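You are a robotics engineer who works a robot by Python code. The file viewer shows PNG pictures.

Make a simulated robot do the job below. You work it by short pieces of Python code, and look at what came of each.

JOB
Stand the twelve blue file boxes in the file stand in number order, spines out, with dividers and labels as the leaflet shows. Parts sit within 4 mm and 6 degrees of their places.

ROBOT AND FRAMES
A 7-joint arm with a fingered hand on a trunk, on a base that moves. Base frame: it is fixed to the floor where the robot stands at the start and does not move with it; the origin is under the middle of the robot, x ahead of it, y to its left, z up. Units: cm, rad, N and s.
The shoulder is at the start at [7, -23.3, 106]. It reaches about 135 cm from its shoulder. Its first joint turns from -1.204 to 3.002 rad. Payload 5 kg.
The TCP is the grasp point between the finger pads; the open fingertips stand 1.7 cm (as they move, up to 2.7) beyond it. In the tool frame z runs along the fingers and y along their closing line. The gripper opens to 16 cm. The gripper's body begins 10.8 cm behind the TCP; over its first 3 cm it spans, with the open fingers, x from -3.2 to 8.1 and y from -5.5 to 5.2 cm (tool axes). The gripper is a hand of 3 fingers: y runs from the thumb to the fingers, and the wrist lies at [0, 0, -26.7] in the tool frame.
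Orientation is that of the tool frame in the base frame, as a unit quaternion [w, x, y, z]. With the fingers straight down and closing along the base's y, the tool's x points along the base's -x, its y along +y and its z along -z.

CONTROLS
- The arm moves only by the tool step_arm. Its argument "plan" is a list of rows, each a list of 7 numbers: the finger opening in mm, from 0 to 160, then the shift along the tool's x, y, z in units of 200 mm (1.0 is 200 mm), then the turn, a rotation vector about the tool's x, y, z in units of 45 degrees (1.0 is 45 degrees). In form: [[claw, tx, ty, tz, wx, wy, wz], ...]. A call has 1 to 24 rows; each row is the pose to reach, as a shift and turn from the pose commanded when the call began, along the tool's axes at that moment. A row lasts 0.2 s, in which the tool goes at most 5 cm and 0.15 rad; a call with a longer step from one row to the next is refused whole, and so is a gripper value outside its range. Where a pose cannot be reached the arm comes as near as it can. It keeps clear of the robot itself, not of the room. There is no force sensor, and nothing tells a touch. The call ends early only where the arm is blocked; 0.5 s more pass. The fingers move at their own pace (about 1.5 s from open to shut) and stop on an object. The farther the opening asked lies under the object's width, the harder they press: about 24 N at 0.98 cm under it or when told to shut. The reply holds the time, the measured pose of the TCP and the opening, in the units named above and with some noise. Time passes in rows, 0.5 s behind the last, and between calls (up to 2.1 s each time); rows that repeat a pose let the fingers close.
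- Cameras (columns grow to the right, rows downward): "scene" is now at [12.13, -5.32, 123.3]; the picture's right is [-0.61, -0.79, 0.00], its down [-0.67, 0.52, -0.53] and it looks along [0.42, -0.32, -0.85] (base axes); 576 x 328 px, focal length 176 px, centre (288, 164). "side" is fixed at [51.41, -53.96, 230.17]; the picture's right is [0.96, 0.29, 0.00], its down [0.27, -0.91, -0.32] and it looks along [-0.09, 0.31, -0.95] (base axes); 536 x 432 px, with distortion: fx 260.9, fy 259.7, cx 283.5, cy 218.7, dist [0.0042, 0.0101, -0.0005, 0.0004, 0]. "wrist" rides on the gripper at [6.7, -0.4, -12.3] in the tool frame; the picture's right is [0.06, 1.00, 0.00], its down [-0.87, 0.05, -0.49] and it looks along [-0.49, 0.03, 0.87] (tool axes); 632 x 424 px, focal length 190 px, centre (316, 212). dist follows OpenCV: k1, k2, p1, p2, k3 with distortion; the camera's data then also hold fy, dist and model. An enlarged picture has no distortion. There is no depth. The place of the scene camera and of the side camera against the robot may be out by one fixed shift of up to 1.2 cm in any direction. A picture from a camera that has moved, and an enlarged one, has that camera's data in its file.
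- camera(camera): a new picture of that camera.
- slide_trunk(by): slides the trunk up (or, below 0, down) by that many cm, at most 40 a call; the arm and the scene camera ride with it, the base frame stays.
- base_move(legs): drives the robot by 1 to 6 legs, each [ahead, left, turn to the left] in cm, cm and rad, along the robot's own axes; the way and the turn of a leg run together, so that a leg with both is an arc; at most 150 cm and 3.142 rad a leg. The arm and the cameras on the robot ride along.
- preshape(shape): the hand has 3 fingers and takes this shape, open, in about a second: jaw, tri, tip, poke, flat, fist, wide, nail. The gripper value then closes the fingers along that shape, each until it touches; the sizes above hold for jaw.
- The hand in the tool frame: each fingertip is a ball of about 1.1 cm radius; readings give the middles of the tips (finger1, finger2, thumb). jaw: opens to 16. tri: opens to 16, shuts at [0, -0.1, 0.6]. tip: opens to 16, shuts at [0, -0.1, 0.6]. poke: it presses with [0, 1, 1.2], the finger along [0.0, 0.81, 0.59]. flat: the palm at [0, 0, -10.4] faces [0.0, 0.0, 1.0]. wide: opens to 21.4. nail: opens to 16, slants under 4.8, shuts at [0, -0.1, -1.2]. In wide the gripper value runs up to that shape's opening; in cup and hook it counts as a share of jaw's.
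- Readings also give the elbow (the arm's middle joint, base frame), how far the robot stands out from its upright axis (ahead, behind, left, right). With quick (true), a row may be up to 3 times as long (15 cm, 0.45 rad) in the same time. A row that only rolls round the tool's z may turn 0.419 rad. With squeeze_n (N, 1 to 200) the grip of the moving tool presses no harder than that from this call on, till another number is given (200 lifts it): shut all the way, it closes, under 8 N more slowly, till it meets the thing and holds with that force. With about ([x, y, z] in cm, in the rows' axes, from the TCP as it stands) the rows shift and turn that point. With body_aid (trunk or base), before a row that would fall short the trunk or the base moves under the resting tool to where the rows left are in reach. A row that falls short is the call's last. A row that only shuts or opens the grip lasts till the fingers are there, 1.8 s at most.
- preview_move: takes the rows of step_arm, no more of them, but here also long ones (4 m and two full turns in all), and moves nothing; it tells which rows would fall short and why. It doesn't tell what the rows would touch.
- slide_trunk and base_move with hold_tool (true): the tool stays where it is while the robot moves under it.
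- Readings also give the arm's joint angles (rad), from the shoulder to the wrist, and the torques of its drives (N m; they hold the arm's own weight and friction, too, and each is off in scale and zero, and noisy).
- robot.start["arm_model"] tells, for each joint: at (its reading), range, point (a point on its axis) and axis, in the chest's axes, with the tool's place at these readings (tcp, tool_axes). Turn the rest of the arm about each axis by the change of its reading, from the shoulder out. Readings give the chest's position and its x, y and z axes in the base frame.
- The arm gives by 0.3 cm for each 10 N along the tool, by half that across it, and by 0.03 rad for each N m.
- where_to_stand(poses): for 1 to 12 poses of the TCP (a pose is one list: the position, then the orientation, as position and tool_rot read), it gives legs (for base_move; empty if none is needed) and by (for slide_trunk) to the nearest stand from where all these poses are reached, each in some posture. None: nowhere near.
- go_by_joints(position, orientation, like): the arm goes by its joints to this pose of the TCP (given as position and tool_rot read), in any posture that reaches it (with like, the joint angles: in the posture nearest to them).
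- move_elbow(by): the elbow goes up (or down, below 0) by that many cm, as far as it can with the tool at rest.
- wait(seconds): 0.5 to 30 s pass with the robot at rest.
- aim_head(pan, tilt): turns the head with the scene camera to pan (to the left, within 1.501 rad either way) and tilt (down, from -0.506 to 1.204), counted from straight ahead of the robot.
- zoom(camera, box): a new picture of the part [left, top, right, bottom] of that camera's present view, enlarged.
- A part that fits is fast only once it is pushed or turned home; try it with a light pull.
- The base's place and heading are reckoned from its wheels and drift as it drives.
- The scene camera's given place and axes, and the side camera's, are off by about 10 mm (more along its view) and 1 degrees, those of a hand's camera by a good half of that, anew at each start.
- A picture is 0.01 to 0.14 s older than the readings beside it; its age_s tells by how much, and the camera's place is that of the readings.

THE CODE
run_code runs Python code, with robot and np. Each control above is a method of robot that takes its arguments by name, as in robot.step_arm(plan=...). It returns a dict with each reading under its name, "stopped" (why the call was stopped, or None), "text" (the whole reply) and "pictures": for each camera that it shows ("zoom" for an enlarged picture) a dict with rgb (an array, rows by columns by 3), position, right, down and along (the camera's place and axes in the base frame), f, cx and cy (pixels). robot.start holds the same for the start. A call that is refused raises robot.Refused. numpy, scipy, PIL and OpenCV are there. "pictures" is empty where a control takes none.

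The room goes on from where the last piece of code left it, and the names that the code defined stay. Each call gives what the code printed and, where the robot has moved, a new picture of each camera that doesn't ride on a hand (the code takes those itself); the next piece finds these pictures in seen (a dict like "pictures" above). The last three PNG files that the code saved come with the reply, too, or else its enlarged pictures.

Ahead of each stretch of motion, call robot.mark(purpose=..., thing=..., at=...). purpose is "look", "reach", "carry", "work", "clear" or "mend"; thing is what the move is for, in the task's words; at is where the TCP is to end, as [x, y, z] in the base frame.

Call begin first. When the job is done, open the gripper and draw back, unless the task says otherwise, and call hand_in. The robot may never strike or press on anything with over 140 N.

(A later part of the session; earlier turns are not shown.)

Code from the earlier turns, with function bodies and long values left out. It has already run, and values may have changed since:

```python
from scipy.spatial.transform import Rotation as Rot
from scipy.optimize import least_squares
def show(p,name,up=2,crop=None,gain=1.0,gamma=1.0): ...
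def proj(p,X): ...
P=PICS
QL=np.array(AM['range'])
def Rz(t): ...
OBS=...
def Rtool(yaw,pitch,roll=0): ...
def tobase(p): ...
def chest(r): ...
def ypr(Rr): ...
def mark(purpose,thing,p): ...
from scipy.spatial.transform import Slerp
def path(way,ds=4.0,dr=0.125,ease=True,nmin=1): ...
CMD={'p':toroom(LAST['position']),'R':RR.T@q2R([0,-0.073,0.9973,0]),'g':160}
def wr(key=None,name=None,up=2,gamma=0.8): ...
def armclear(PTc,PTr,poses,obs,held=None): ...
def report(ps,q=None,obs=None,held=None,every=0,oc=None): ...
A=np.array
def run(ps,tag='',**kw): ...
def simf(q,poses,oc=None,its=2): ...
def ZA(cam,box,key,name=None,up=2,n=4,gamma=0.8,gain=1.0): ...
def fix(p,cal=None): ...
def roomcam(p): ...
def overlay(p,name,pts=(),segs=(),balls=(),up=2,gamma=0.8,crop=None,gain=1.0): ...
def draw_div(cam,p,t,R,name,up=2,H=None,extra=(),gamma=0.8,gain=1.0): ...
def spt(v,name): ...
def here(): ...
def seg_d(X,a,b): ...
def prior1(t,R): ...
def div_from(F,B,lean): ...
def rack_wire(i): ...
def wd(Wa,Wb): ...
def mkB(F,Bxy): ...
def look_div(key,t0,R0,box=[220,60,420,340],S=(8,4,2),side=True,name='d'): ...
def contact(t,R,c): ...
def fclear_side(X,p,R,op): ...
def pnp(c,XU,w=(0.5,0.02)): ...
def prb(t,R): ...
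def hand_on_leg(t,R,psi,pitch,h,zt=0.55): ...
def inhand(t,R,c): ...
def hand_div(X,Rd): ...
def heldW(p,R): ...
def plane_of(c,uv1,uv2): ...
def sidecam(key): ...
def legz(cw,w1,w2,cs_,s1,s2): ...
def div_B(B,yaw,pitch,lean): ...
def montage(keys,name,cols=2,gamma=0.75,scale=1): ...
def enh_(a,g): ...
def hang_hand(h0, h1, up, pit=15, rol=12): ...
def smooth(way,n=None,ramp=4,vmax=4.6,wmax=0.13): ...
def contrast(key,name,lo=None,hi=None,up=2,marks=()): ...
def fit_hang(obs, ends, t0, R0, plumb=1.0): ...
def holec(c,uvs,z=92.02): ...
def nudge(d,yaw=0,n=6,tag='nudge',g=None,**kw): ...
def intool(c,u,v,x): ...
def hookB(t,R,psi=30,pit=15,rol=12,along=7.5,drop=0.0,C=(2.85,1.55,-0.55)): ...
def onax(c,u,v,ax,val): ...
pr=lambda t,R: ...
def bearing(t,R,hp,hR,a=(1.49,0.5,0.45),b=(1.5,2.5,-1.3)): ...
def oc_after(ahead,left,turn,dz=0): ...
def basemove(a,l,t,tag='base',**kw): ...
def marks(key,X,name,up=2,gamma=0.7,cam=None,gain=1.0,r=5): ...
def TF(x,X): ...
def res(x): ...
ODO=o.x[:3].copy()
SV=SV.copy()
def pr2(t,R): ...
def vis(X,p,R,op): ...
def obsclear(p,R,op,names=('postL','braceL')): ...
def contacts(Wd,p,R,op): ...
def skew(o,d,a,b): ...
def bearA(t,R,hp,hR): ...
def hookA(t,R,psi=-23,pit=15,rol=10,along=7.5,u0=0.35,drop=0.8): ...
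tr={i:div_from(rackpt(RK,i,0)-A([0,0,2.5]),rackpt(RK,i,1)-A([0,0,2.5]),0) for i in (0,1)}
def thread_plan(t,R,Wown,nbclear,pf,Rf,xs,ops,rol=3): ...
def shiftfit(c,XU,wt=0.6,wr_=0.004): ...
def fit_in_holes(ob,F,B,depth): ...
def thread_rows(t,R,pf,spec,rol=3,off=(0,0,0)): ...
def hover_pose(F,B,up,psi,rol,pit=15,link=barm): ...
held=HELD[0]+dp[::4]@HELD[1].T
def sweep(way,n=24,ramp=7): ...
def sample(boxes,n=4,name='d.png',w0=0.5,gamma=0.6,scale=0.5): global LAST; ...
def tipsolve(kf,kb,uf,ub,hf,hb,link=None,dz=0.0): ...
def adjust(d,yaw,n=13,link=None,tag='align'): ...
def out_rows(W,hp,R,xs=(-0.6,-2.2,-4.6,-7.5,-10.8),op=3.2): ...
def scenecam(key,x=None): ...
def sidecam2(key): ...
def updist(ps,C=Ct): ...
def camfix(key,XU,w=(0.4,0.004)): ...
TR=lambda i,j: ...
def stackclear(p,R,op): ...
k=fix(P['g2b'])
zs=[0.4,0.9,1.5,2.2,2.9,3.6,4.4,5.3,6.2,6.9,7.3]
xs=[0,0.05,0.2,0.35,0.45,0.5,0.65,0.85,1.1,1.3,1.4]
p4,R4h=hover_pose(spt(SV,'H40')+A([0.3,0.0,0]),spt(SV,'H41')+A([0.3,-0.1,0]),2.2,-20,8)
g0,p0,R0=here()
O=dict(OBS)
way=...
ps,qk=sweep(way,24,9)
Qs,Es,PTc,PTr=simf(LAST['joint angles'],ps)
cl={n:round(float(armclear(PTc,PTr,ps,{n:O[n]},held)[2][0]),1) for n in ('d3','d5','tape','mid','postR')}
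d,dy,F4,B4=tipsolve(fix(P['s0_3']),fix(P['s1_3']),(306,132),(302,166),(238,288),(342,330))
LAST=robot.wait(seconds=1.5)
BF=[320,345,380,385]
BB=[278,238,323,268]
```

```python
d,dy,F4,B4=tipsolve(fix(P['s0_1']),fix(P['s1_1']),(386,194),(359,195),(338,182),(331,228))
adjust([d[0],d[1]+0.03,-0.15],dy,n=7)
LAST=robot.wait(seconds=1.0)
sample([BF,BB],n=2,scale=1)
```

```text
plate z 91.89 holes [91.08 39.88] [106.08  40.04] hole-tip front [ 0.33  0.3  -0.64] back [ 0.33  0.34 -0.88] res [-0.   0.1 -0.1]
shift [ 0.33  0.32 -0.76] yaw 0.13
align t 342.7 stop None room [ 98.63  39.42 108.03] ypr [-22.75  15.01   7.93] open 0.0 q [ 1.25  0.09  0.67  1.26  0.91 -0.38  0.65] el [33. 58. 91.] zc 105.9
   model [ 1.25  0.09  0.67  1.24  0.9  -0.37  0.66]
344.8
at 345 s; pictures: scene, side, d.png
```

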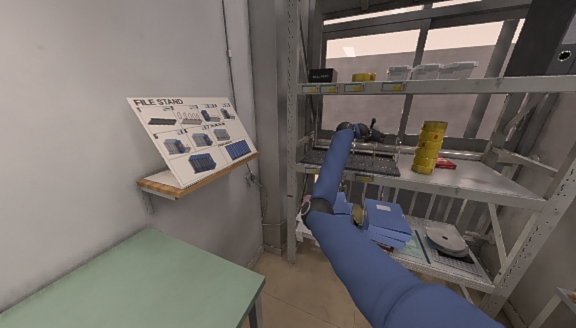

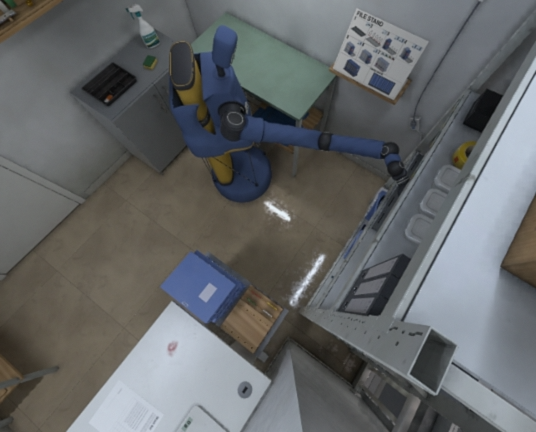

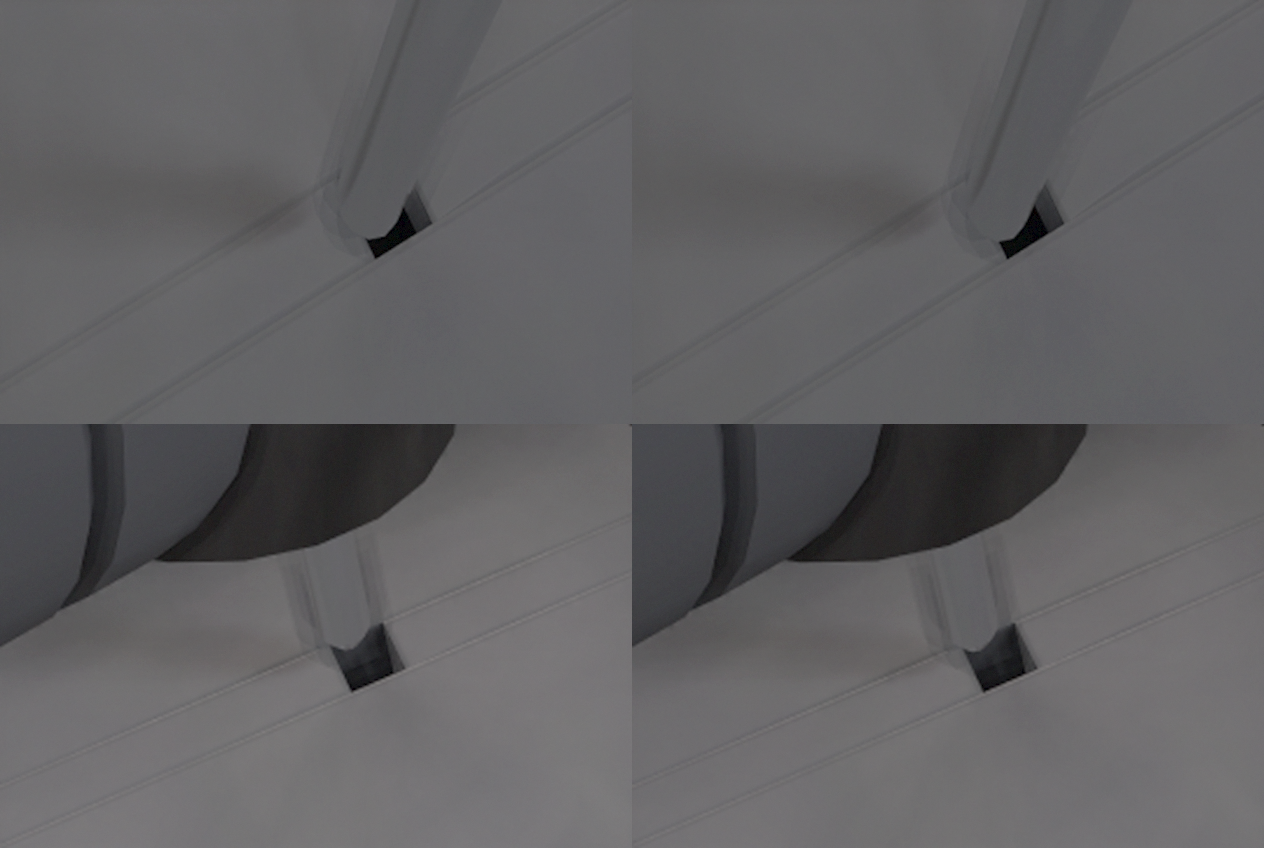

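```python
d,dy,F4,B4=tipsolve(fix(P['s0_1']),fix(P['s1_1']),(370,205),(345,203),(386,202),(368,234))
g0,p0,R0=here()
ps=[(0,p0+A([d[0]*min(1,k/3),d[1]*min(1,k/3),-z]),R0) for k,z in enumerate([0.04,0.1,0.2,0.32,0.45,0.58,0.72,0.86,1.0,1.15,1.3],1)]
run(ps,'down')
robot.zoom(camera='wrist',box=BF)
ZA('wrist',BF,'e0',None,n=1); ZA('wrist',BB,'e1',None,n=1); montage(['e0','e1'],'e.png',2,gamma=0.6)
```

```text
plate z 92.07 holes [91.2  39.88] [106.2   40.03] hole-tip front [-0.   -0.22 -0.52] back [ 0.   -0.17 -0.74] res [-0.1  0.1 -0.2]
shift [-0.   -0.2  -0.63] yaw 0.17
down t 347.4 stop None room [ 98.64  39.26 106.61] ypr [-22.66  15.03   8.02] open 0.0 q [ 1.23  0.09  0.68  1.27  0.9  -0.38  0.66] el [33. 58. 91.] zc 105.9
   model [ 1.23  0.09  0.68  1.25  0.89 -0.38  0.67]
at 347 s; pictures: scene, side, e.png
```

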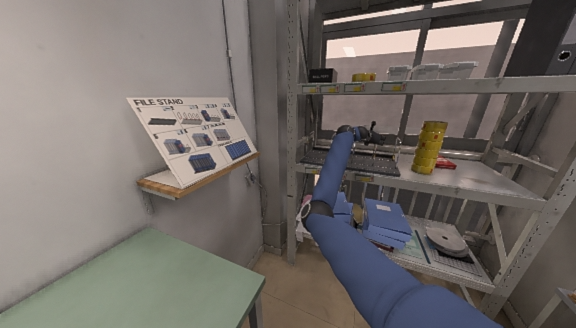

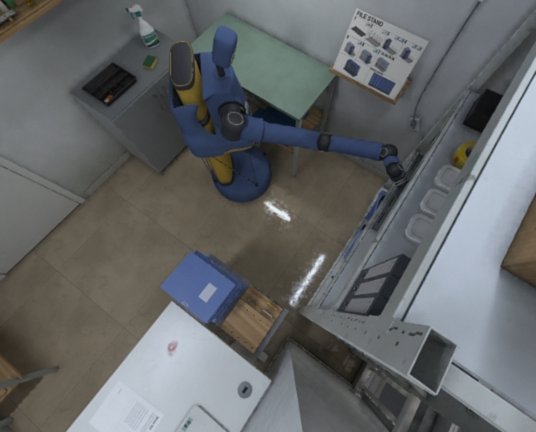

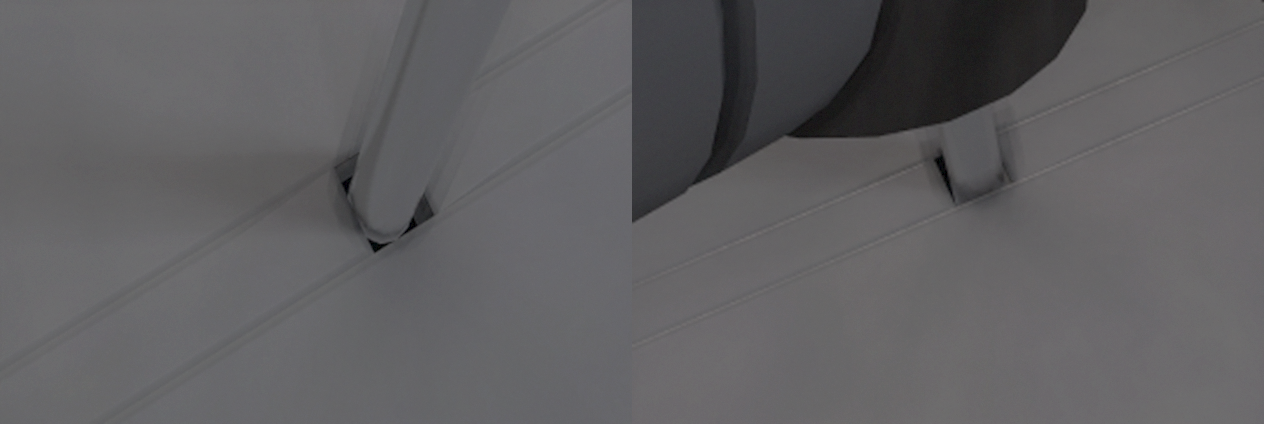

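```python
mark('clear','divider',CMD['p']+A([-11,1.5,-2]))
nudge([0,0.1,-2.0],0,4,'lower')
wr('h2'); wr('h2'); k=fix(P['h2'])
t4s,R4s=div_from(A([*F4[:2],91.0]),A([*B4[:2],91.0]),0); draw_div(k,P['h2'],t4s,R4s,'h2.png')
```

```text
lower t 348.6 stop None room [ 98.73  39.27 104.61] ypr [-22.66  15.03   8.02] open 0.0 q [ 1.21  0.09  0.68  1.28  0.89 -0.39  0.68] el [32. 58. 89.] zc 105.75
   model [ 1.21  0.09  0.69  1.26  0.87 -0.37  0.69]
at 349 s; pictures: scene, side, h2.png
```

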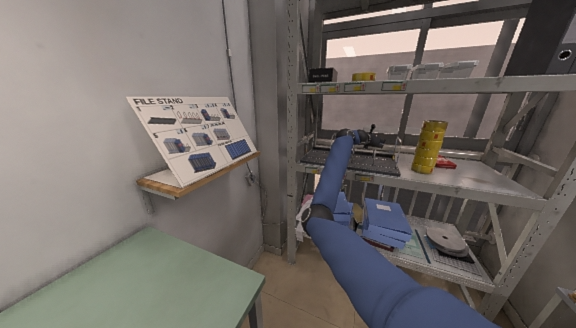

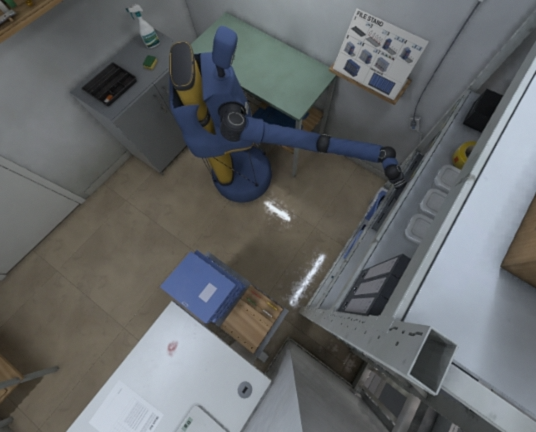

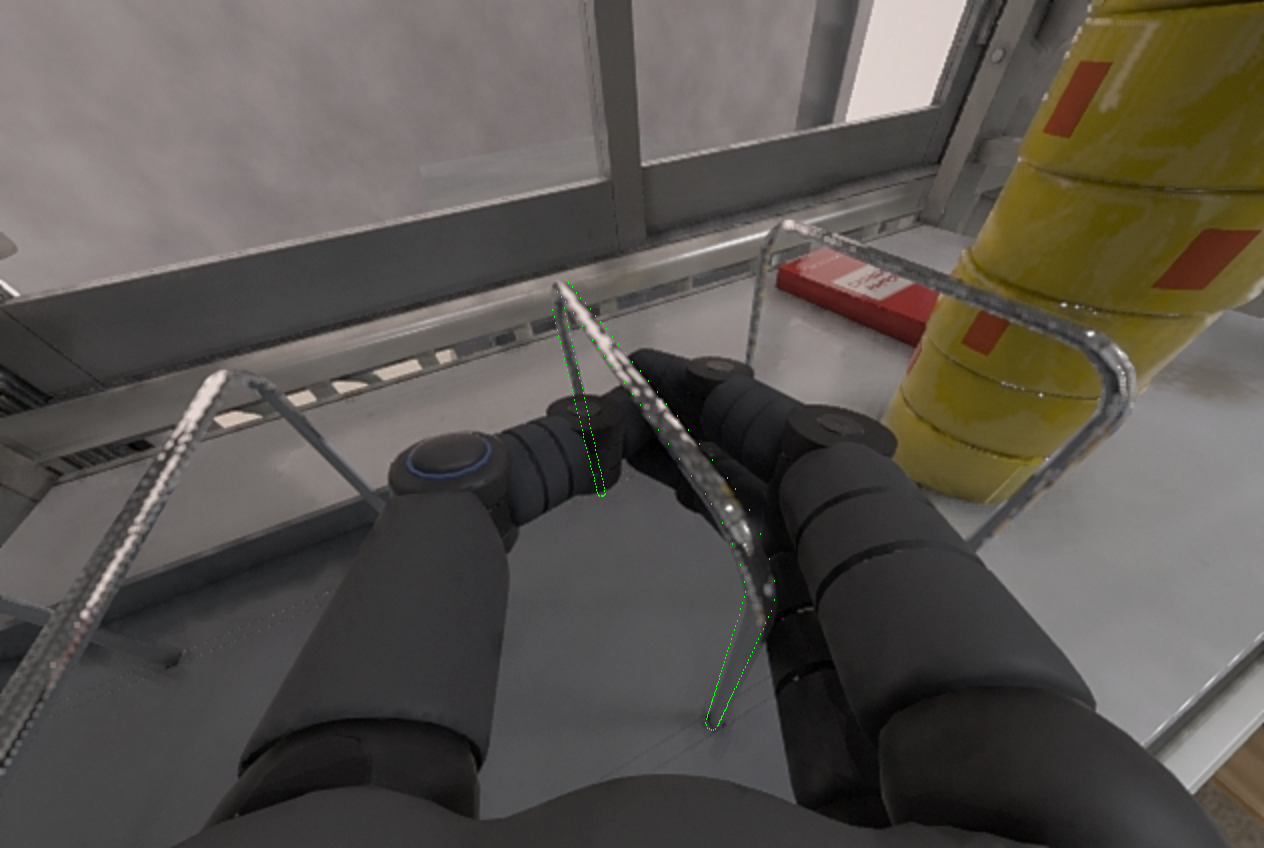

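```python
ZA('scene',[355,195,425,250],'k0','k0.png',gamma=0.6,n=4)
ZA('scene',[358,197,374,228],'k1','k1.png',gamma=0.6,n=6)
ZA('side',[345,170,415,240],'k2','k2.png',gamma=0.6,n=3)
print([k for k in P.keys()])
```

```text
['S0', 'D0', 'W0', 'S1', 'S0stand', 'S0cart', 'D0shelf', 'S1stand', 'W0stand', 'S1low', 'Dstack', 'Drack', 'W0cart', 'S1all', 'Drob', 'leaftop', 'leaf2', 'leaf3', 'S2b', 'W1', 'W2', 'W3', 'Dhand', 'Shand', 'S3cart', 'W4', 'W5', 'S4', 'S4stack', 'S4stack2', 'S4low', 'D4hand', 'W6', 'W6rack', 'W6stack', 'W7', 'W7rack', 'W7hole', 'W8', 'W8full', 'W9', 'W10', 'W10b', 'W11', 'W11z', 'W11L', 'W11B', 'S5', 'S5stand', 'S5low', 'D5hand', 'W12', 'W12b', 'W13', 'W13b', 'W14', 'W14b', 'W15', 'W15full', 'W15b', 'W15t', 'S6', 'W16b', 'W17', 'W17b', 'W18', 'W18b', 'W19', 'W19b', 'W20b', 'W21b', 'W22b', 'W23', 'W23b', 'W23f', 'W24', 'W25', 'W25a', 'W25b', 'S7', 'S7low', 'S7stand', 'S7cart', 'd2a', 'd2b', 'd2c', 'M1', 'M1d', 'M1s', 'M2', 'M0', 'M1z', 'M1h', 'M2z', 'M2s', 'M3z', 'M3s', 'M4z', 'M4s', 'M5z', 'M5s', 'M5h', 'M6', 'M6s', 'M6h', 'M6z', 'M7', 'M7s', 'M7h', 'M7z', 'M8', 'M8s', 'M8z', 'M9z', 'M9s', 'N1z', 'N1s', 'N1y', 'N2z', 'N3z', 'N3s', 'N3t', 'N4z', 'N4s', 'N4t', 'N5z', 'N6z', 'N7z', 'N7s', 'N7h', 'F1s', 'F1h', 'F2s', 'F2w', 'F2h', 'O1z', 'O1s', 'O2z', 'O2s', 'O3z', 'O3s', 'O4z', 'O4s', 'O5z', 'O5s', 'O6z', 'O6s', 'O6t', 'O7z', 'O7t', 'O7s', 'O7h', 'O7', 'O8z', 'O8s', 'O8h', 'O9z', 'O9s', 'O9h', 'Q1z', 'Q2z', 'Q2b', 'Q2h', 'Q3z', 'Q3b', 'Q3f', 'Q4f0', 'Q4b0', 'Q4f1', 'Q4b1', 'Q4f2', 'Q4b2', 'Q5f0', 'Q5b0', 'Q5f1', 'Q5b1', 'Q5f2', 'Q5b2', 'Q5f3', 'Q5b3', 'Q6f', 'Q6b', 'Q6z', 'Q7f', 'Q7b', 'Q7z', 'Q8f', 'Q8b', 'Q8z', 'a0', 'a0s', 'a1', 'a1f', 'a1b', 'a1s', 'a1ff', 'a2', 'b0', 'b0z', 'b0s', 'b1', 'b1z', 'b2', 'b3', 'b3z', 'b4', 'b4z', 'b4s', 'b4t', 'b5', 'pre_scene',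 'b5s', 'b6', 'b6a', 'b6b', 'b7', 'b8f', 'b8o', 'b8s', 'b8h', 'c1', 'c2', 'c3', 'cb', 'cf', 'd0', 'd1', 'd2', 'd3', 'd4', 'd5', 'e0', 'e1', 'cm', 'f0', 'f0b', 'f1', 'f1b', 'f1z', 'f2z', 'g0', 'g0s', 'g1', 'g1s', 'g2', 'g2z', 'g2f', 'g3', 'h0', 's0_0', 's1_0', 's0_1', 's1_1', 's0_2', 's1_2', 's0_3', 's1_3', 'h2', 'i0', 'i1', 'j0', 'j1', 'j2', 'j1b', 'g2b', 'k0', 'k1', 'k2']
at 349 s; pictures: k0.png, k1.png, k2.png
```

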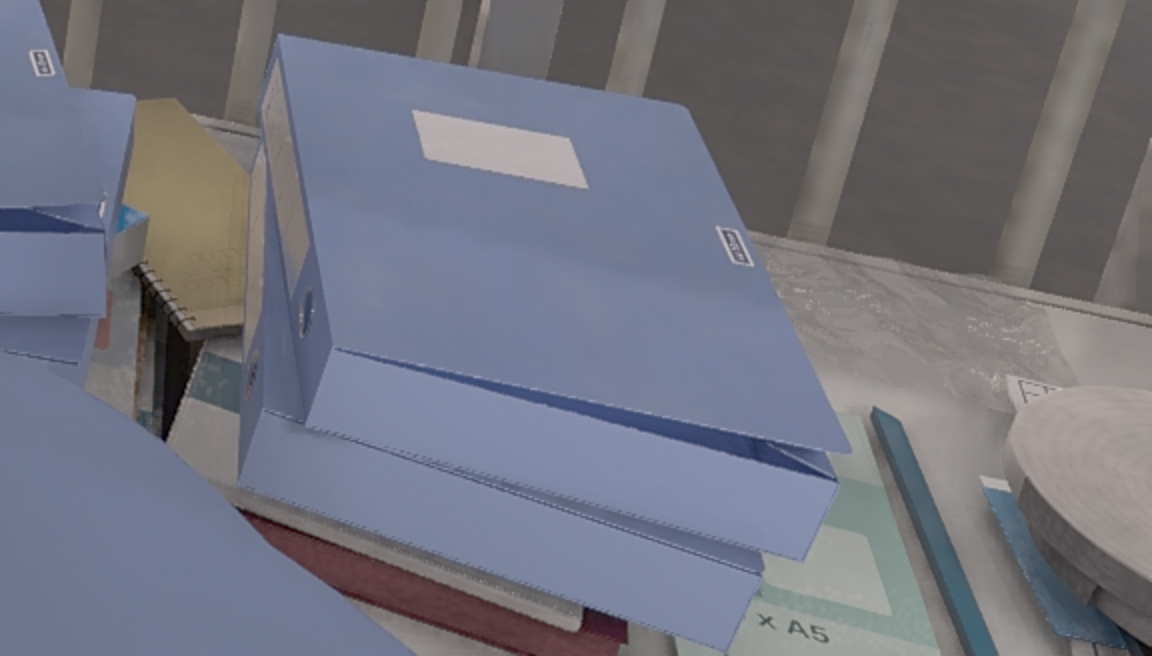

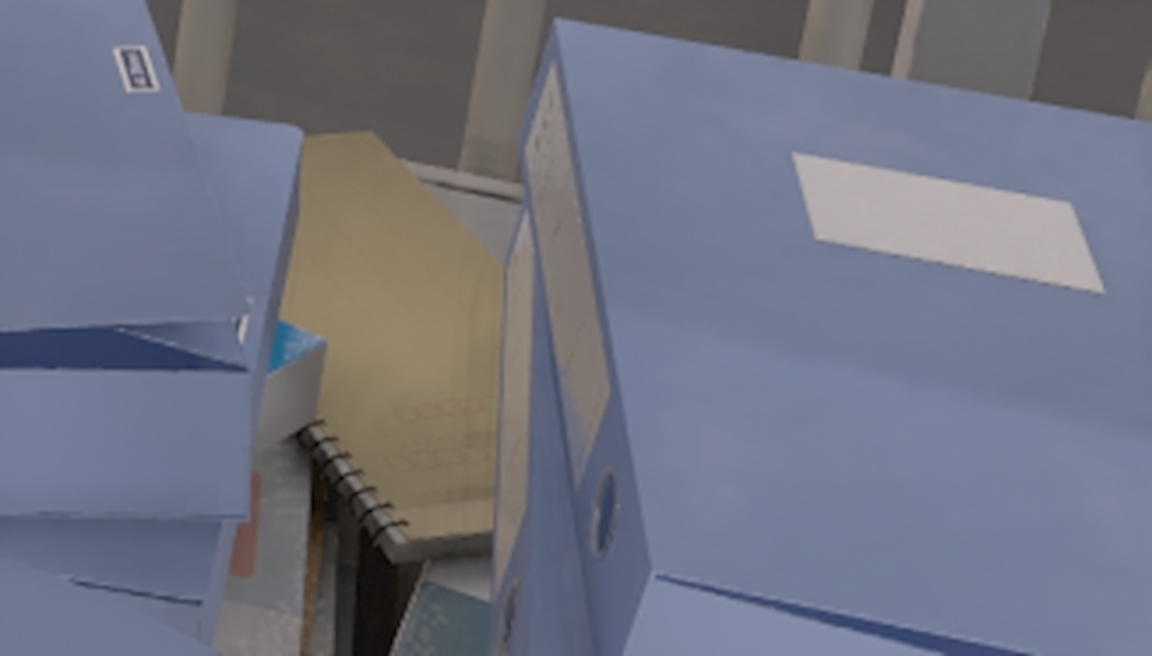

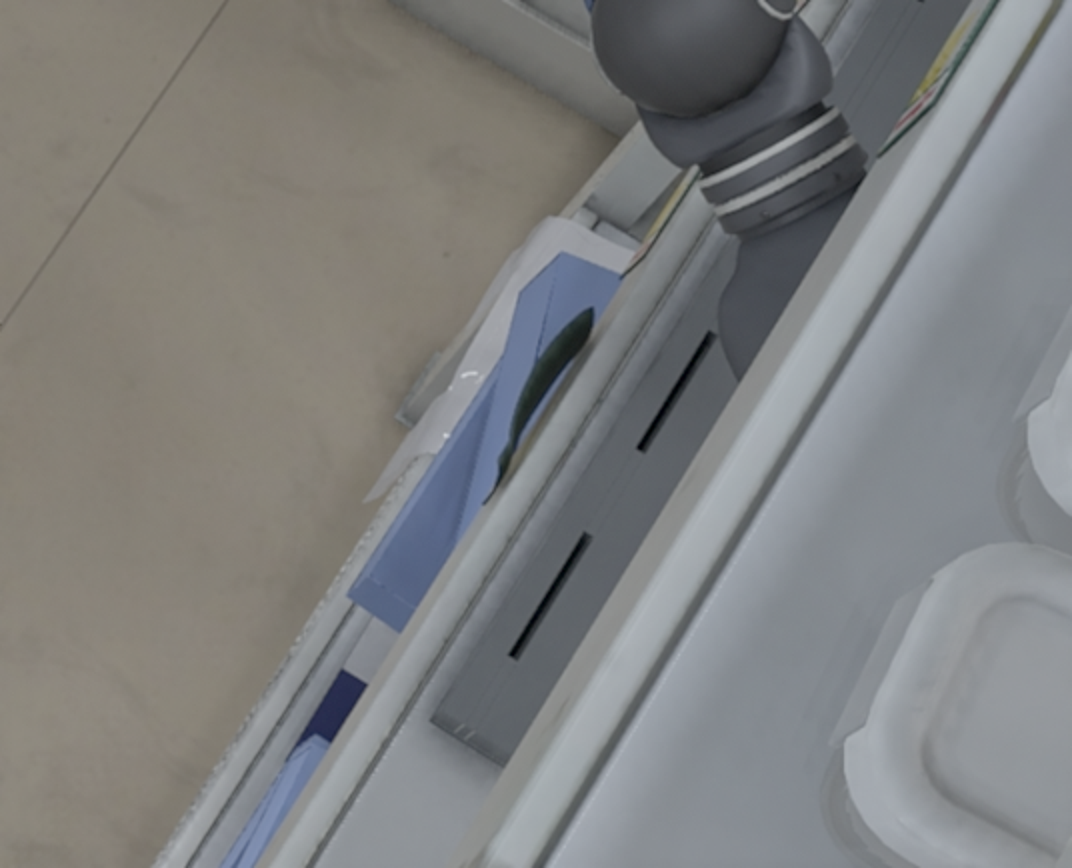

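```python
for k_ in ('S1low','S4low','S5low','S7low','j1','S4stack','S4stack2','S7cart','W25a','W25b','W6stack'): print(k_,roomcam(P[k_])['position'].round(1),round(P[k_]['f']))
montage(['S1low','S4low','S5low','S7low'],'m.png',2,gamma=0.6)
show(P['S4stack2'],'m2.png',2,gamma=0.6)
show(P['S7low'],'m3.png',2,gamma=0.6)
```

```text
S1low [ 16.6   5.1 130.2] 607
S4low [-23.5  29.4 128.8] 481
S5low [-19.9  39.5 130. ] 844
S7low [-19.8  39.1 130. ] 961
j1 [-17.5  47.2 130.2] 418
S4stack [-23.5  29.4 128.8] 704
S4stack2 [-23.5  29.4 128.8] 1012
S7cart [-19.8  39.1 130. ] 607
W25a [ 57.2 -12.9  79.4] 575
W25b [ 57.2 -12.9  79.4] 667
W6stack [ 53.8 -17.   91. ] 366
at 349 s; pictures: m.png, m2.png, m3.png
```

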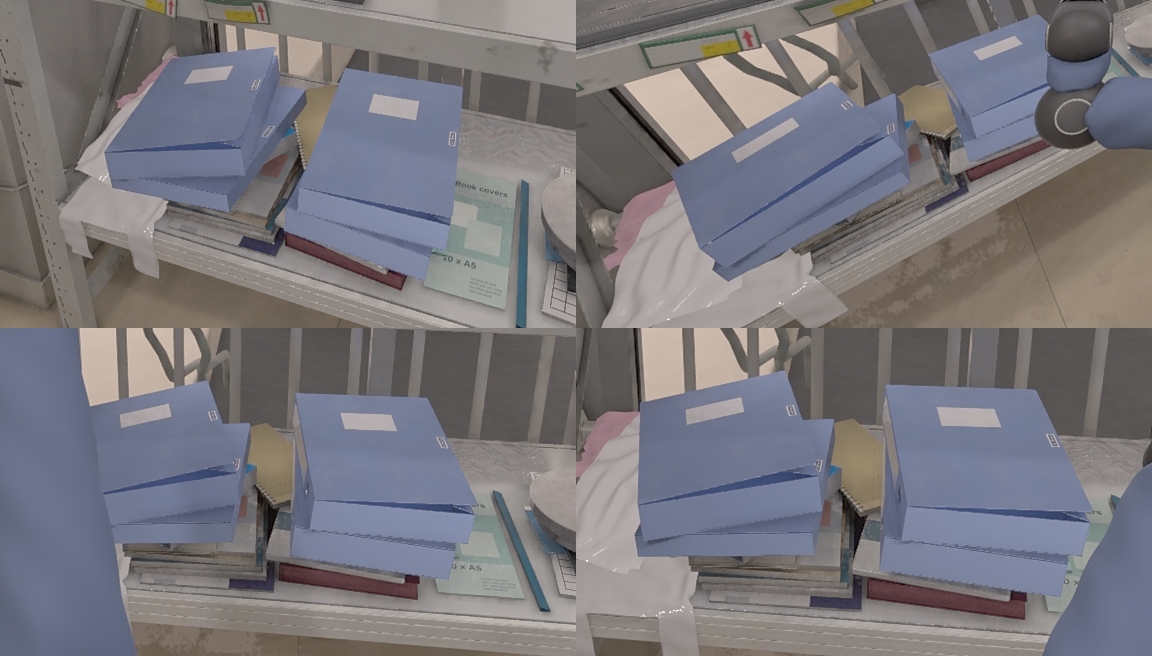

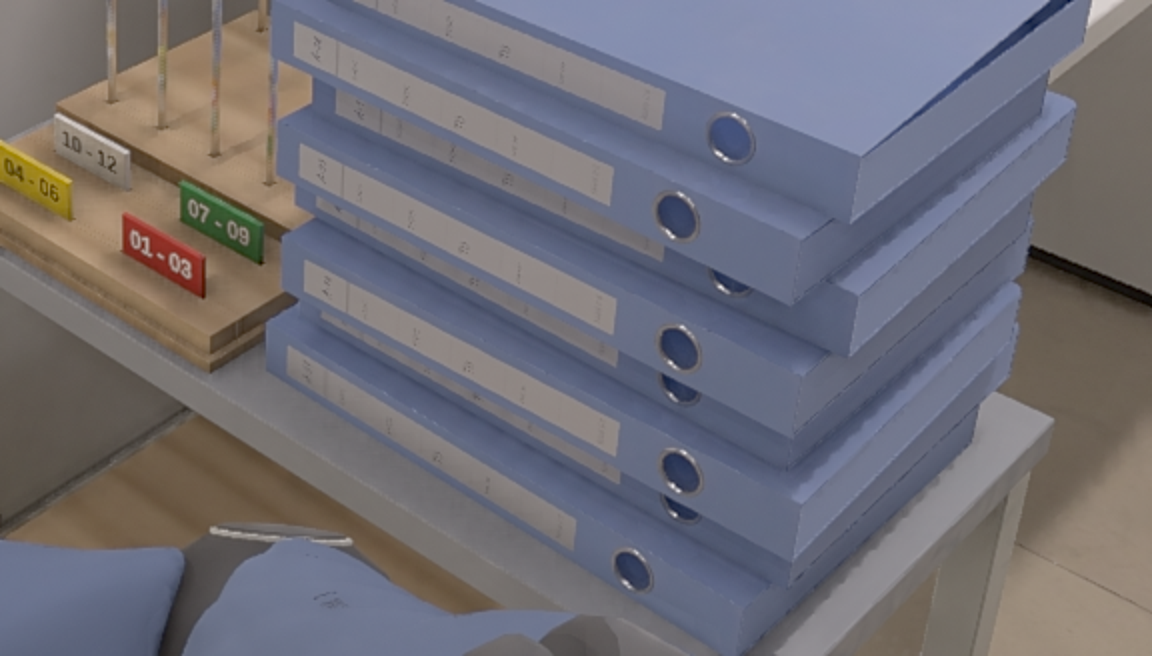

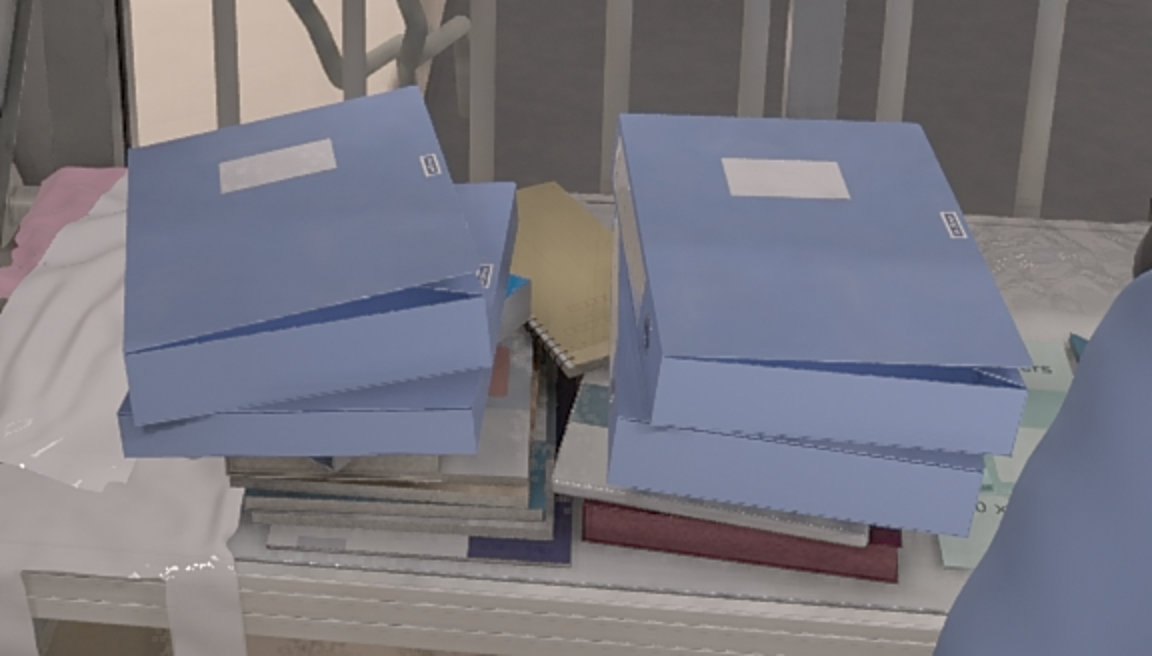

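```python
# box frame: x from the spine to the opening edge (W), y from the cover side to the back side (T), z from bottom to top (H); origin: spine, bottom, middle of the thickness
BOX=dict(W=24.0,H=31.5)
def bpt(code,T,W=None,H=None):
    W=W or BOX['W']; H=H or BOX['H']
    return A([{'s':0,'o':W}[code[0]],{'c':-T/2,'b':T/2}[code[1]],{'d':0,'t':H}[code[2]]])   # s/o spine or opening edge, c/b cover or back, d/t bottom or top end
def Rlie(yaw): 
    """box lying cover up, its top end toward yaw"""
    z=A([np.cos(np.radians(yaw)),np.sin(np.radians(yaw)),0]); y=A([0,0,-1.]); return np.c_[np.cross(y,z),y,z]
def fit_box(obs,T,t0,R0,free=False,wt=8,wr_=0.5,sig=1.5):
    def mk(x): return t0+x[:3],Rot.from_rotvec(x[3:6]).as_matrix()@R0
    def res(x):
        t,R=mk(x); out=[]
        for c,code,u,v in obs:
            X=t+R@(bpt(code,T+x[8],BOX['W']+x[6],BOX['H']+x[7]) if isinstance(code,str) else A(code,float)); out+=list((proj(c,X)[0]*2-A([u,v]))/sig)
        return np.r_[out,x[:3]/wt,x[3:6]/wr_,x[6:]/(1.0 if free else 1e-3)]
    o=least_squares(res,np.zeros(9)); t,R=mk(o.x)
    yaw=np.degrees(np.arctan2(R[1,2],R[0,2])); print('t',t.round(2),'len yaw',round(yaw,1),'len slope',round(np.degrees(np.arcsin(R[2,2])),1),'width slope',round(np.degrees(np.arcsin(R[2,0])),1),'dims',o.x[6:].round(2),'res',np.abs(o.fun[:-9]).max().round(1))
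    return t,R
def box_edges(t,R,T):
    C={c:t+R@bpt(c,T) for c in [a+b+d for a in 'so' for b in 'cb' for d in 'dt']}
    return [(C[a],C[b]) for a in C for b in C if a<b and sum(x!=y for x,y in zip(a,b))==1]
ck0=scenecam('k0'); cj=scenecam('j1b'); ck2=sidecam2('k2')
def oldscene(key):
    c=roomcam(P[key]); Rr=Rot.from_rotvec([0,0.008,0.02]).as_matrix(); c['position']=A(c['position'])+A([-1.68,-1.0,0.81])
    for k_ in('right','down','along'): c[k_]=Rz(ODO[2])@Rr@A(c[k_])
    c['position']=TF(ODO,c['position']); return c
c7=oldscene('S7low')
LOW={}
LOW['RT']=fit_box([(ck0,'sct',280,35),(ck0,'scd',334,348),(ck0,'sbd',306,427),(ck0,'ocd',837,481),(ck0,'obd',806,560)],5.5,A([82,33,58.]),Rlie(0))
_=fit_box([(c7,'sct',619,114),(c7,'scd',662,358),(c7,'sbd',653,424),(c7,'ocd',1027,390),(c7,'obd',1012,455)],5.5,A([82,33,58.]),Rlie(0))
_=fit_box([(ck0,'sct',280,35),(ck0,'scd',334,348),(ck0,'sbd',306,427),(ck0,'ocd',837,481),(ck0,'obd',806,560)],5.5,A([82,33,58.]),Rlie(0),free=True)
LOW['RB']=fit_box([(ck0,'scd',264,411),(ck0,'sbd',239,484),(ck0,'ocd',763,575),(ck0,'obd',728,650),(ck0,'sct',262,140)],5.5,A([82,33,53.]),Rlie(0))
LOW['LT']=fit_box([(cj,'sct',695,20),(cj,'scd',694,119),(cj,'sbd',694,146),(cj,'ocd',865,117),(cj,'obd',864,151),(ck2,'scd',561,252),(ck2,'sbd',519,291)],5.5,A([82,70,58.]),Rlie(15),sig=3)
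_=fit_box([(c7,'sct',128,149),(c7,'scd',125,353),(c7,'sbd',135,422),(c7,'ocd',485,297),(c7,'obd',491,365)],5.5,A([82,70,58.]),Rlie(15))
LOW['LB']=fit_box([(c7,'scd',119,416),(c7,'sbd',126,455),(c7,'ocd',472,411),(c7,'obd',477,452),(c7,'oct',517,183),(ck2,'obd',347,596)],3.5,A([82,70,54.]),Rlie(0),sig=3)
TT={'RT':5.5,'RB':5.5,'LT':5.5,'LB':3.5}
overlay(c7,'m.png',segs=sum([box_edges(*LOW[n],TT[n]) for n in LOW],[]),gamma=0.6)
overlay(ck2,'m2.png',segs=sum([box_edges(*LOW[n],TT[n]) for n in LOW],[]),gamma=0.6)
```

```text
t [84.47 36.03 52.27] len yaw 7.1 len slope 1.0 width slope -5.5 dims [ 0.  0. -0.] res 2.6
t [84.38 36.73 52.72] len yaw 7.5 len slope 1.1 width slope -5.7 dims [ 0. -0. -0.] res 1.3
t [81.02 36.32 54.9 ] len yaw 6.5 len slope -0.7 width slope -5.1 dims [-0.93  0.68 -0.42] res 1.5
t [85.05 38.66 46.77] len yaw 2.2 len slope -4.7 width slope -5.7 dims [ 0. -0. -0.] res 3.2
t [79.   70.82 54.05] len yaw 14.1 len slope -6.3 width slope 3.9 dims [ 0. -0. -0.] res 3.6
t [80.66 71.21 52.38] len yaw 15.8 len slope -4.7 width slope 4.6 dims [ 0. -0. -0.] res 1.4
t [80.59 72.21 48.48] len yaw -0.7 len slope -3.6 width slope 7.2 dims [-0. -0. -0.] res 1.9
at 349 s; pictures: m.png, m2.png
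```

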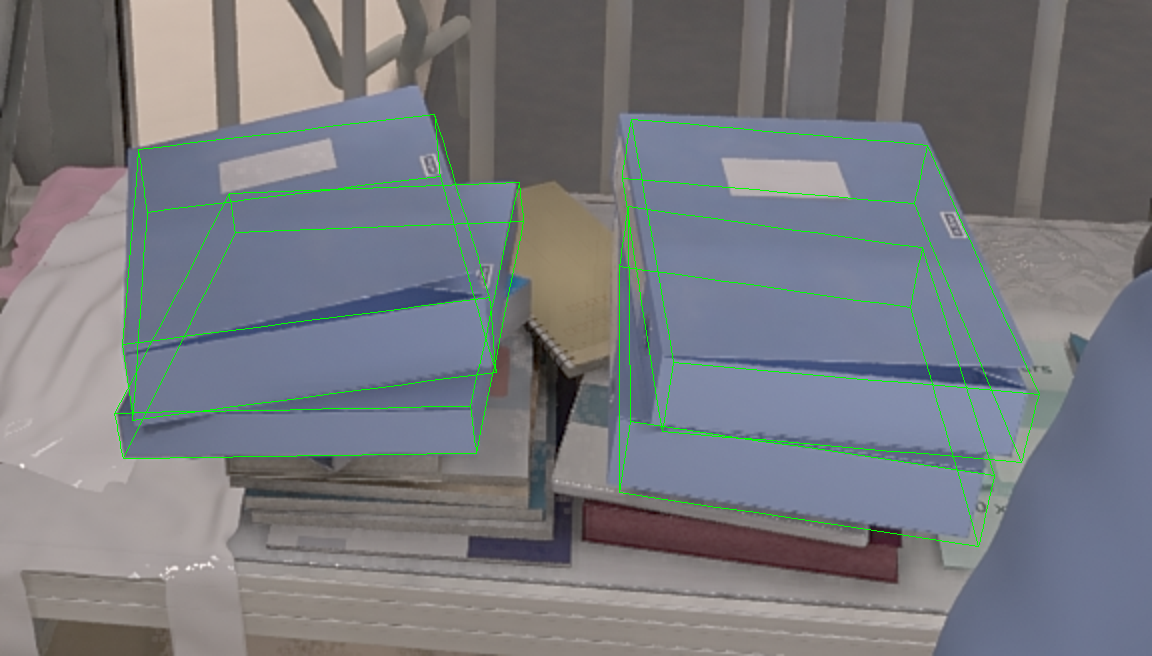

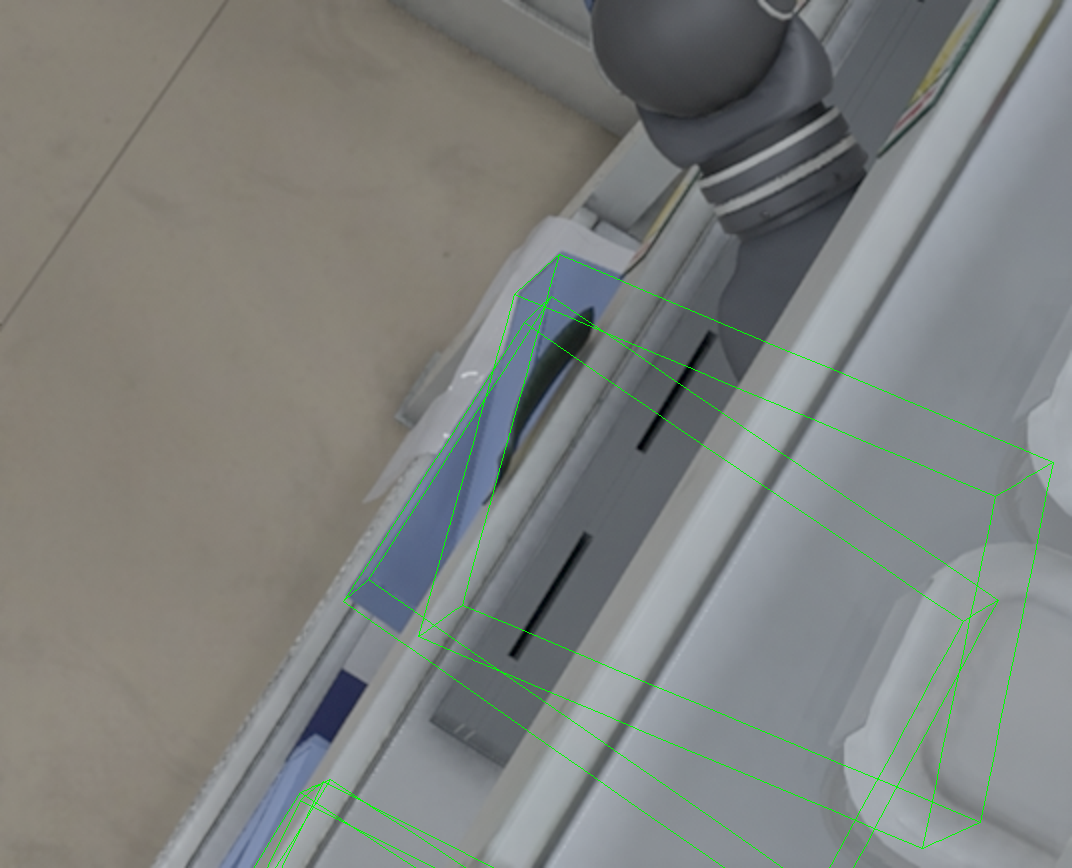

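```python
BOX['W']=23.6
OBS['low']=([80,-35,35],[125,88,41]); OBS['mid']=([80.3,-35,84],[125,88,91.9])
for n in ('rack',): OBS[n]=([44,-66,57],[68,-37,61.6])
OBS['d4']=([90.8,39.3,91],[106.6,40.6,108.2])
def grasp_in_box(depth,height,alpha):
    """tool pose in the box frame"""
    return A([depth,0,height]),Rtool(0,-alpha,0)
def hand_from_box(t,R,G): return t+R@G[0],R@G[1]
def box_from_hand(p,Rh,G): R=Rh@G[1].T; return p-R@G[0],R
def boxcloud(G,T):
    X=A([[x,y,z] for x in np.linspace(0,BOX['W'],4) for y in (-T/2,T/2) for z in np.linspace(0,BOX['H'],5)]); return (X-G[0])@G[1]
SLOT={1:3.25,2:8.0,3:12.75,4:19.25,5:24.0,6:27.75,7:32.25,8:36.0,9:39.75,10:44.25,11:48.0,12:51.75}
def slot_pose(n,out=0.0,up=0.0,side=0.0):
    R=Rz(SV[3]); return A(SV[:3])+A([0.35,0.1,0])+R@A([19.66-BOX['W']-out,-SLOT[n]+side,up]),R
def oc_at(x,y,h,z):
    o,Rc=chest(LAST); x0,y0,h0=LAST['robot x, y, heading']; b0=A([x0,y0,0.]); dh=np.radians(h-18)-h0
    o2=tobase(A([x,y,0.]))+Rz(dh)@(o-b0); o2[2]=z; return o2,Rz(dh)@Rc
def seq_low(name,slot,alpha=30,pull=13):
    t,R=LOW[name]; T=TT[name]; G=grasp_in_box(7,8.5,alpha)
    yaw=np.degrees(np.arctan2(R[1,2],R[0,2]))
    X=t+R@A([10,-T/2,18]); Rd=Rtool(yaw-15,35,-90); pd=X+A([0,0,1.05])-Rd@A([0,-5.3,0.5]); mv=-R[:,2]*pull
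    pg,Rg=hand_from_box(t+mv,R,G); app=pg-Rg[:,2]*11
    w1=[(85,pd+A([-20,-3,8]),Rd),(85,pd+A([0,0,2]),Rd),(85,pd,Rd),(85,pd+mv,Rd),(85,pd+mv+A([-6,3,3]),Rtool(yaw-30,25,-90)),(85,app+A([0,0,2]),Rg),(85,pg,Rg)]
    p1,R1=hand_from_box(*slot_pose(slot,out=29,up=1.5),G); p2,R2=hand_from_box(*slot_pose(slot,out=9,up=0.2),G)
    Rm=Slerp([0,1],Rot.from_matrix([Rg,R1]))
    w2=[(0,pg,Rg),(0,pg+A([-8,0,3]),Rg),(0,A([57,(pg[1]+p1[1])/2-4,70]),Rm(0.35).as_matrix()),(0,A([60,p1[1]-3,90]),Rm(0.8).as_matrix()),(0,p1,R1),(0,p2,R2)]
    return w1,w2,G
def evalseq(oc,q,ways,obs=None,helds=None,verbose=True):
    res=[]
    for i,w in enumerate(ways):
        ps=path(w,5,0.15,False); Qs,Es,PTc,PTr=simf(q,ps,oc); q=Qs[-1]; marg=np.minimum(Qs-QL[:,0],QL[:,1]-Qs)
        body,ca,ch=armclear(PTc,PTr,ps,obs or OBS,None if helds is None else helds[i]); gr=armclear(PTc,PTr,ps,{'green':OBS['green']})[1][0]
        res.append((marg.min(),Es.max(),body,gr,ca[0]))
        if verbose: print('  q',q.round(2),'marg',marg.min().round(2),'j',int(marg.min(0).argmin())+1,'err',Es.max().round(2),'body',round(body,1),'green',round(gr,1),'arm',round(ca[0],1),ca[1],'hand',round(ch[0],1),ch[1])
    return q,res
g0,p0,R0=here()
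for bx,by,h,z in [(-32.6,38.5,43.6,106),(-32.6,38.5,43.6,95),(-25,32,40,100),(-20,30,40,95),(-20,30,30,95),(-15,28,35,95),(-15,28,50,95)]:
    oc=oc_at(bx,by,h,z); print(bx,by,h,z)
    w1,w2,G=seq_low('LT',1)
    w0=[(30,A([86,41,104]),R0),(60,A([72,44,90]),Rtool(-12,20,-40)),(85,A([72,48,70]),Rtool(-5,28,-85)),w1[0]]
    evalseq(oc,A(LAST['joint angles']),[w0,w1,w2],helds=[None,None,boxcloud(G,5.5)])
```

```text
-32.6 38.5 43.6 106
  q [ 0.69 -0.03  0.34  1.47  0.98 -0.87 -0.74] marg 0.26 j 2 err 0.09 body 2.7 green 1.4 arm 1.4 green hand 4.3 mid
  q [ 1.03 -0.13  1.02  0.4   1.16  0.98 -0.14] marg 0.0 j 5 err 0.21 body 3.6 green -2.3 arm -2.3 green hand -2.0 mid
  q [0.78 0.01 0.16 1.26 0.47 0.18 1.22] marg 0.05 j 2 err 0.22 body -4.0 green -6.0 arm -6.0 green hand 0.0 mid
-32.6 38.5 43.6 95
  q [ 0.87 -0.1   0.44  1.51  1.16 -0.83 -1.09] marg 0.14 j 5 err 0.13 body 4.0 green 1.3 arm 1.3 green hand 4.3 mid
  q [ 0.9  -0.15  0.45  0.73  1.36  0.45 -0.2 ] marg 0.0 j 5 err 0.04 body 3.3 green -5.2 arm -5.2 green hand -2.0 mid
  q [0.88 0.01 0.15 1.31 0.48 0.05 1.15] marg 0.04 j 2 err 0.04 body -3.2 green -6.0 arm -6.0 green hand 0.0 mid
-25 32 40 100
  q [ 0.76 -0.21  0.25  1.53  1.21 -0.78 -0.96] marg 0.08 j 2 err 0.22 body 0.0 green 4.1 arm 4.1 green hand 4.3 mid
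  q [ 1.02 -0.29  0.74  0.44  1.44  0.8   0.01] marg 0.0 j 2 err 0.09 body 2.0 green -0.3 arm -1.8 mid hand -2.0 mid
  q [ 0.83 -0.06 -0.09  1.28  0.67  0.1   1.21] marg 0.0 j 5 err 0.27 body -4.8 green -3.7 arm -3.7 green hand 0.0 mid
-20 30 40 95
  q [ 0.81 -0.32  0.27  1.62  1.32 -0.7  -1.15] marg 0.0 j 2 err 0.35 body -0.8 green 4.8 arm 4.8 green hand 4.3 mid
  q [ 0.88 -0.39  0.45  0.77  1.47  0.59 -0.17] marg 0.0 j 2 err 0.17 body 0.2 green 3.5 arm -1.8 mid hand -2.0 mid
  q [ 0.85 -0.07 -0.18  1.37  0.76  0.01  1.16] marg 0.0 j 2 err 0.14 body -4.7 green -0.8 arm -0.8 green hand 0.0 mid
-20 30 30 95
  q [ 0.79 -0.36  0.03  1.49  1.34 -0.76 -1.01] marg 0.0 j 2 err 0.52 body -1.4 green 11.1 arm 11.1 green hand 4.3 mid
  q [ 0.77 -0.4   0.    0.78  1.47  0.29 -0.18] marg 0.0 j 2 err 0.3 body -0.8 green 8.8 arm -1.8 mid hand -2.0 mid
  q [ 0.92 -0.18 -0.37  1.2   0.84  0.02  1.27] marg 0.0 j 2 err 0.2 body -5.0 green 1.9 arm 1.9 green hand 0.0 mid
-15 28 35 95
  q [ 0.75 -0.39  0.09  1.62  1.41 -0.69 -1.12] marg 0.0 j 2 err 0.58 body -2.4 green 11.7 arm 11.7 green hand 4.3 mid
  q [ 0.68 -0.4   0.04  0.96  1.47  0.35 -0.26] marg 0.0 j 2 err 0.3 body -1.9 green 9.8 arm -1.8 mid hand -2.0 mid
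  q [ 0.86 -0.14 -0.35  1.34  0.88  0.    1.18] marg 0.0 j 2 err 0.22 body -5.9 green 3.2 arm 3.2 green hand 0.0 mid
-15 28 50 95
  q [ 0.8  -0.32  0.43  1.81  1.36 -0.63 -1.3 ] marg 0.02 j 2 err 0.43 body -0.8 green 2.9 arm 2.9 green hand 4.3 mid
  q [ 0.76 -0.36  0.49  1.08  1.42  0.57 -0.32] marg 0.0 j 2 err 0.11 body -0.1 green 1.5 arm -1.8 mid hand -2.0 mid
  q [ 0.76  0.   -0.07  1.55  0.78 -0.02  1.04] marg 0.0 j 2 err 0.06 body -5.2 green -0.7 arm -0.7 green hand 0.0 mid
at 349 s; pictures: none, as the robot has not moved
```

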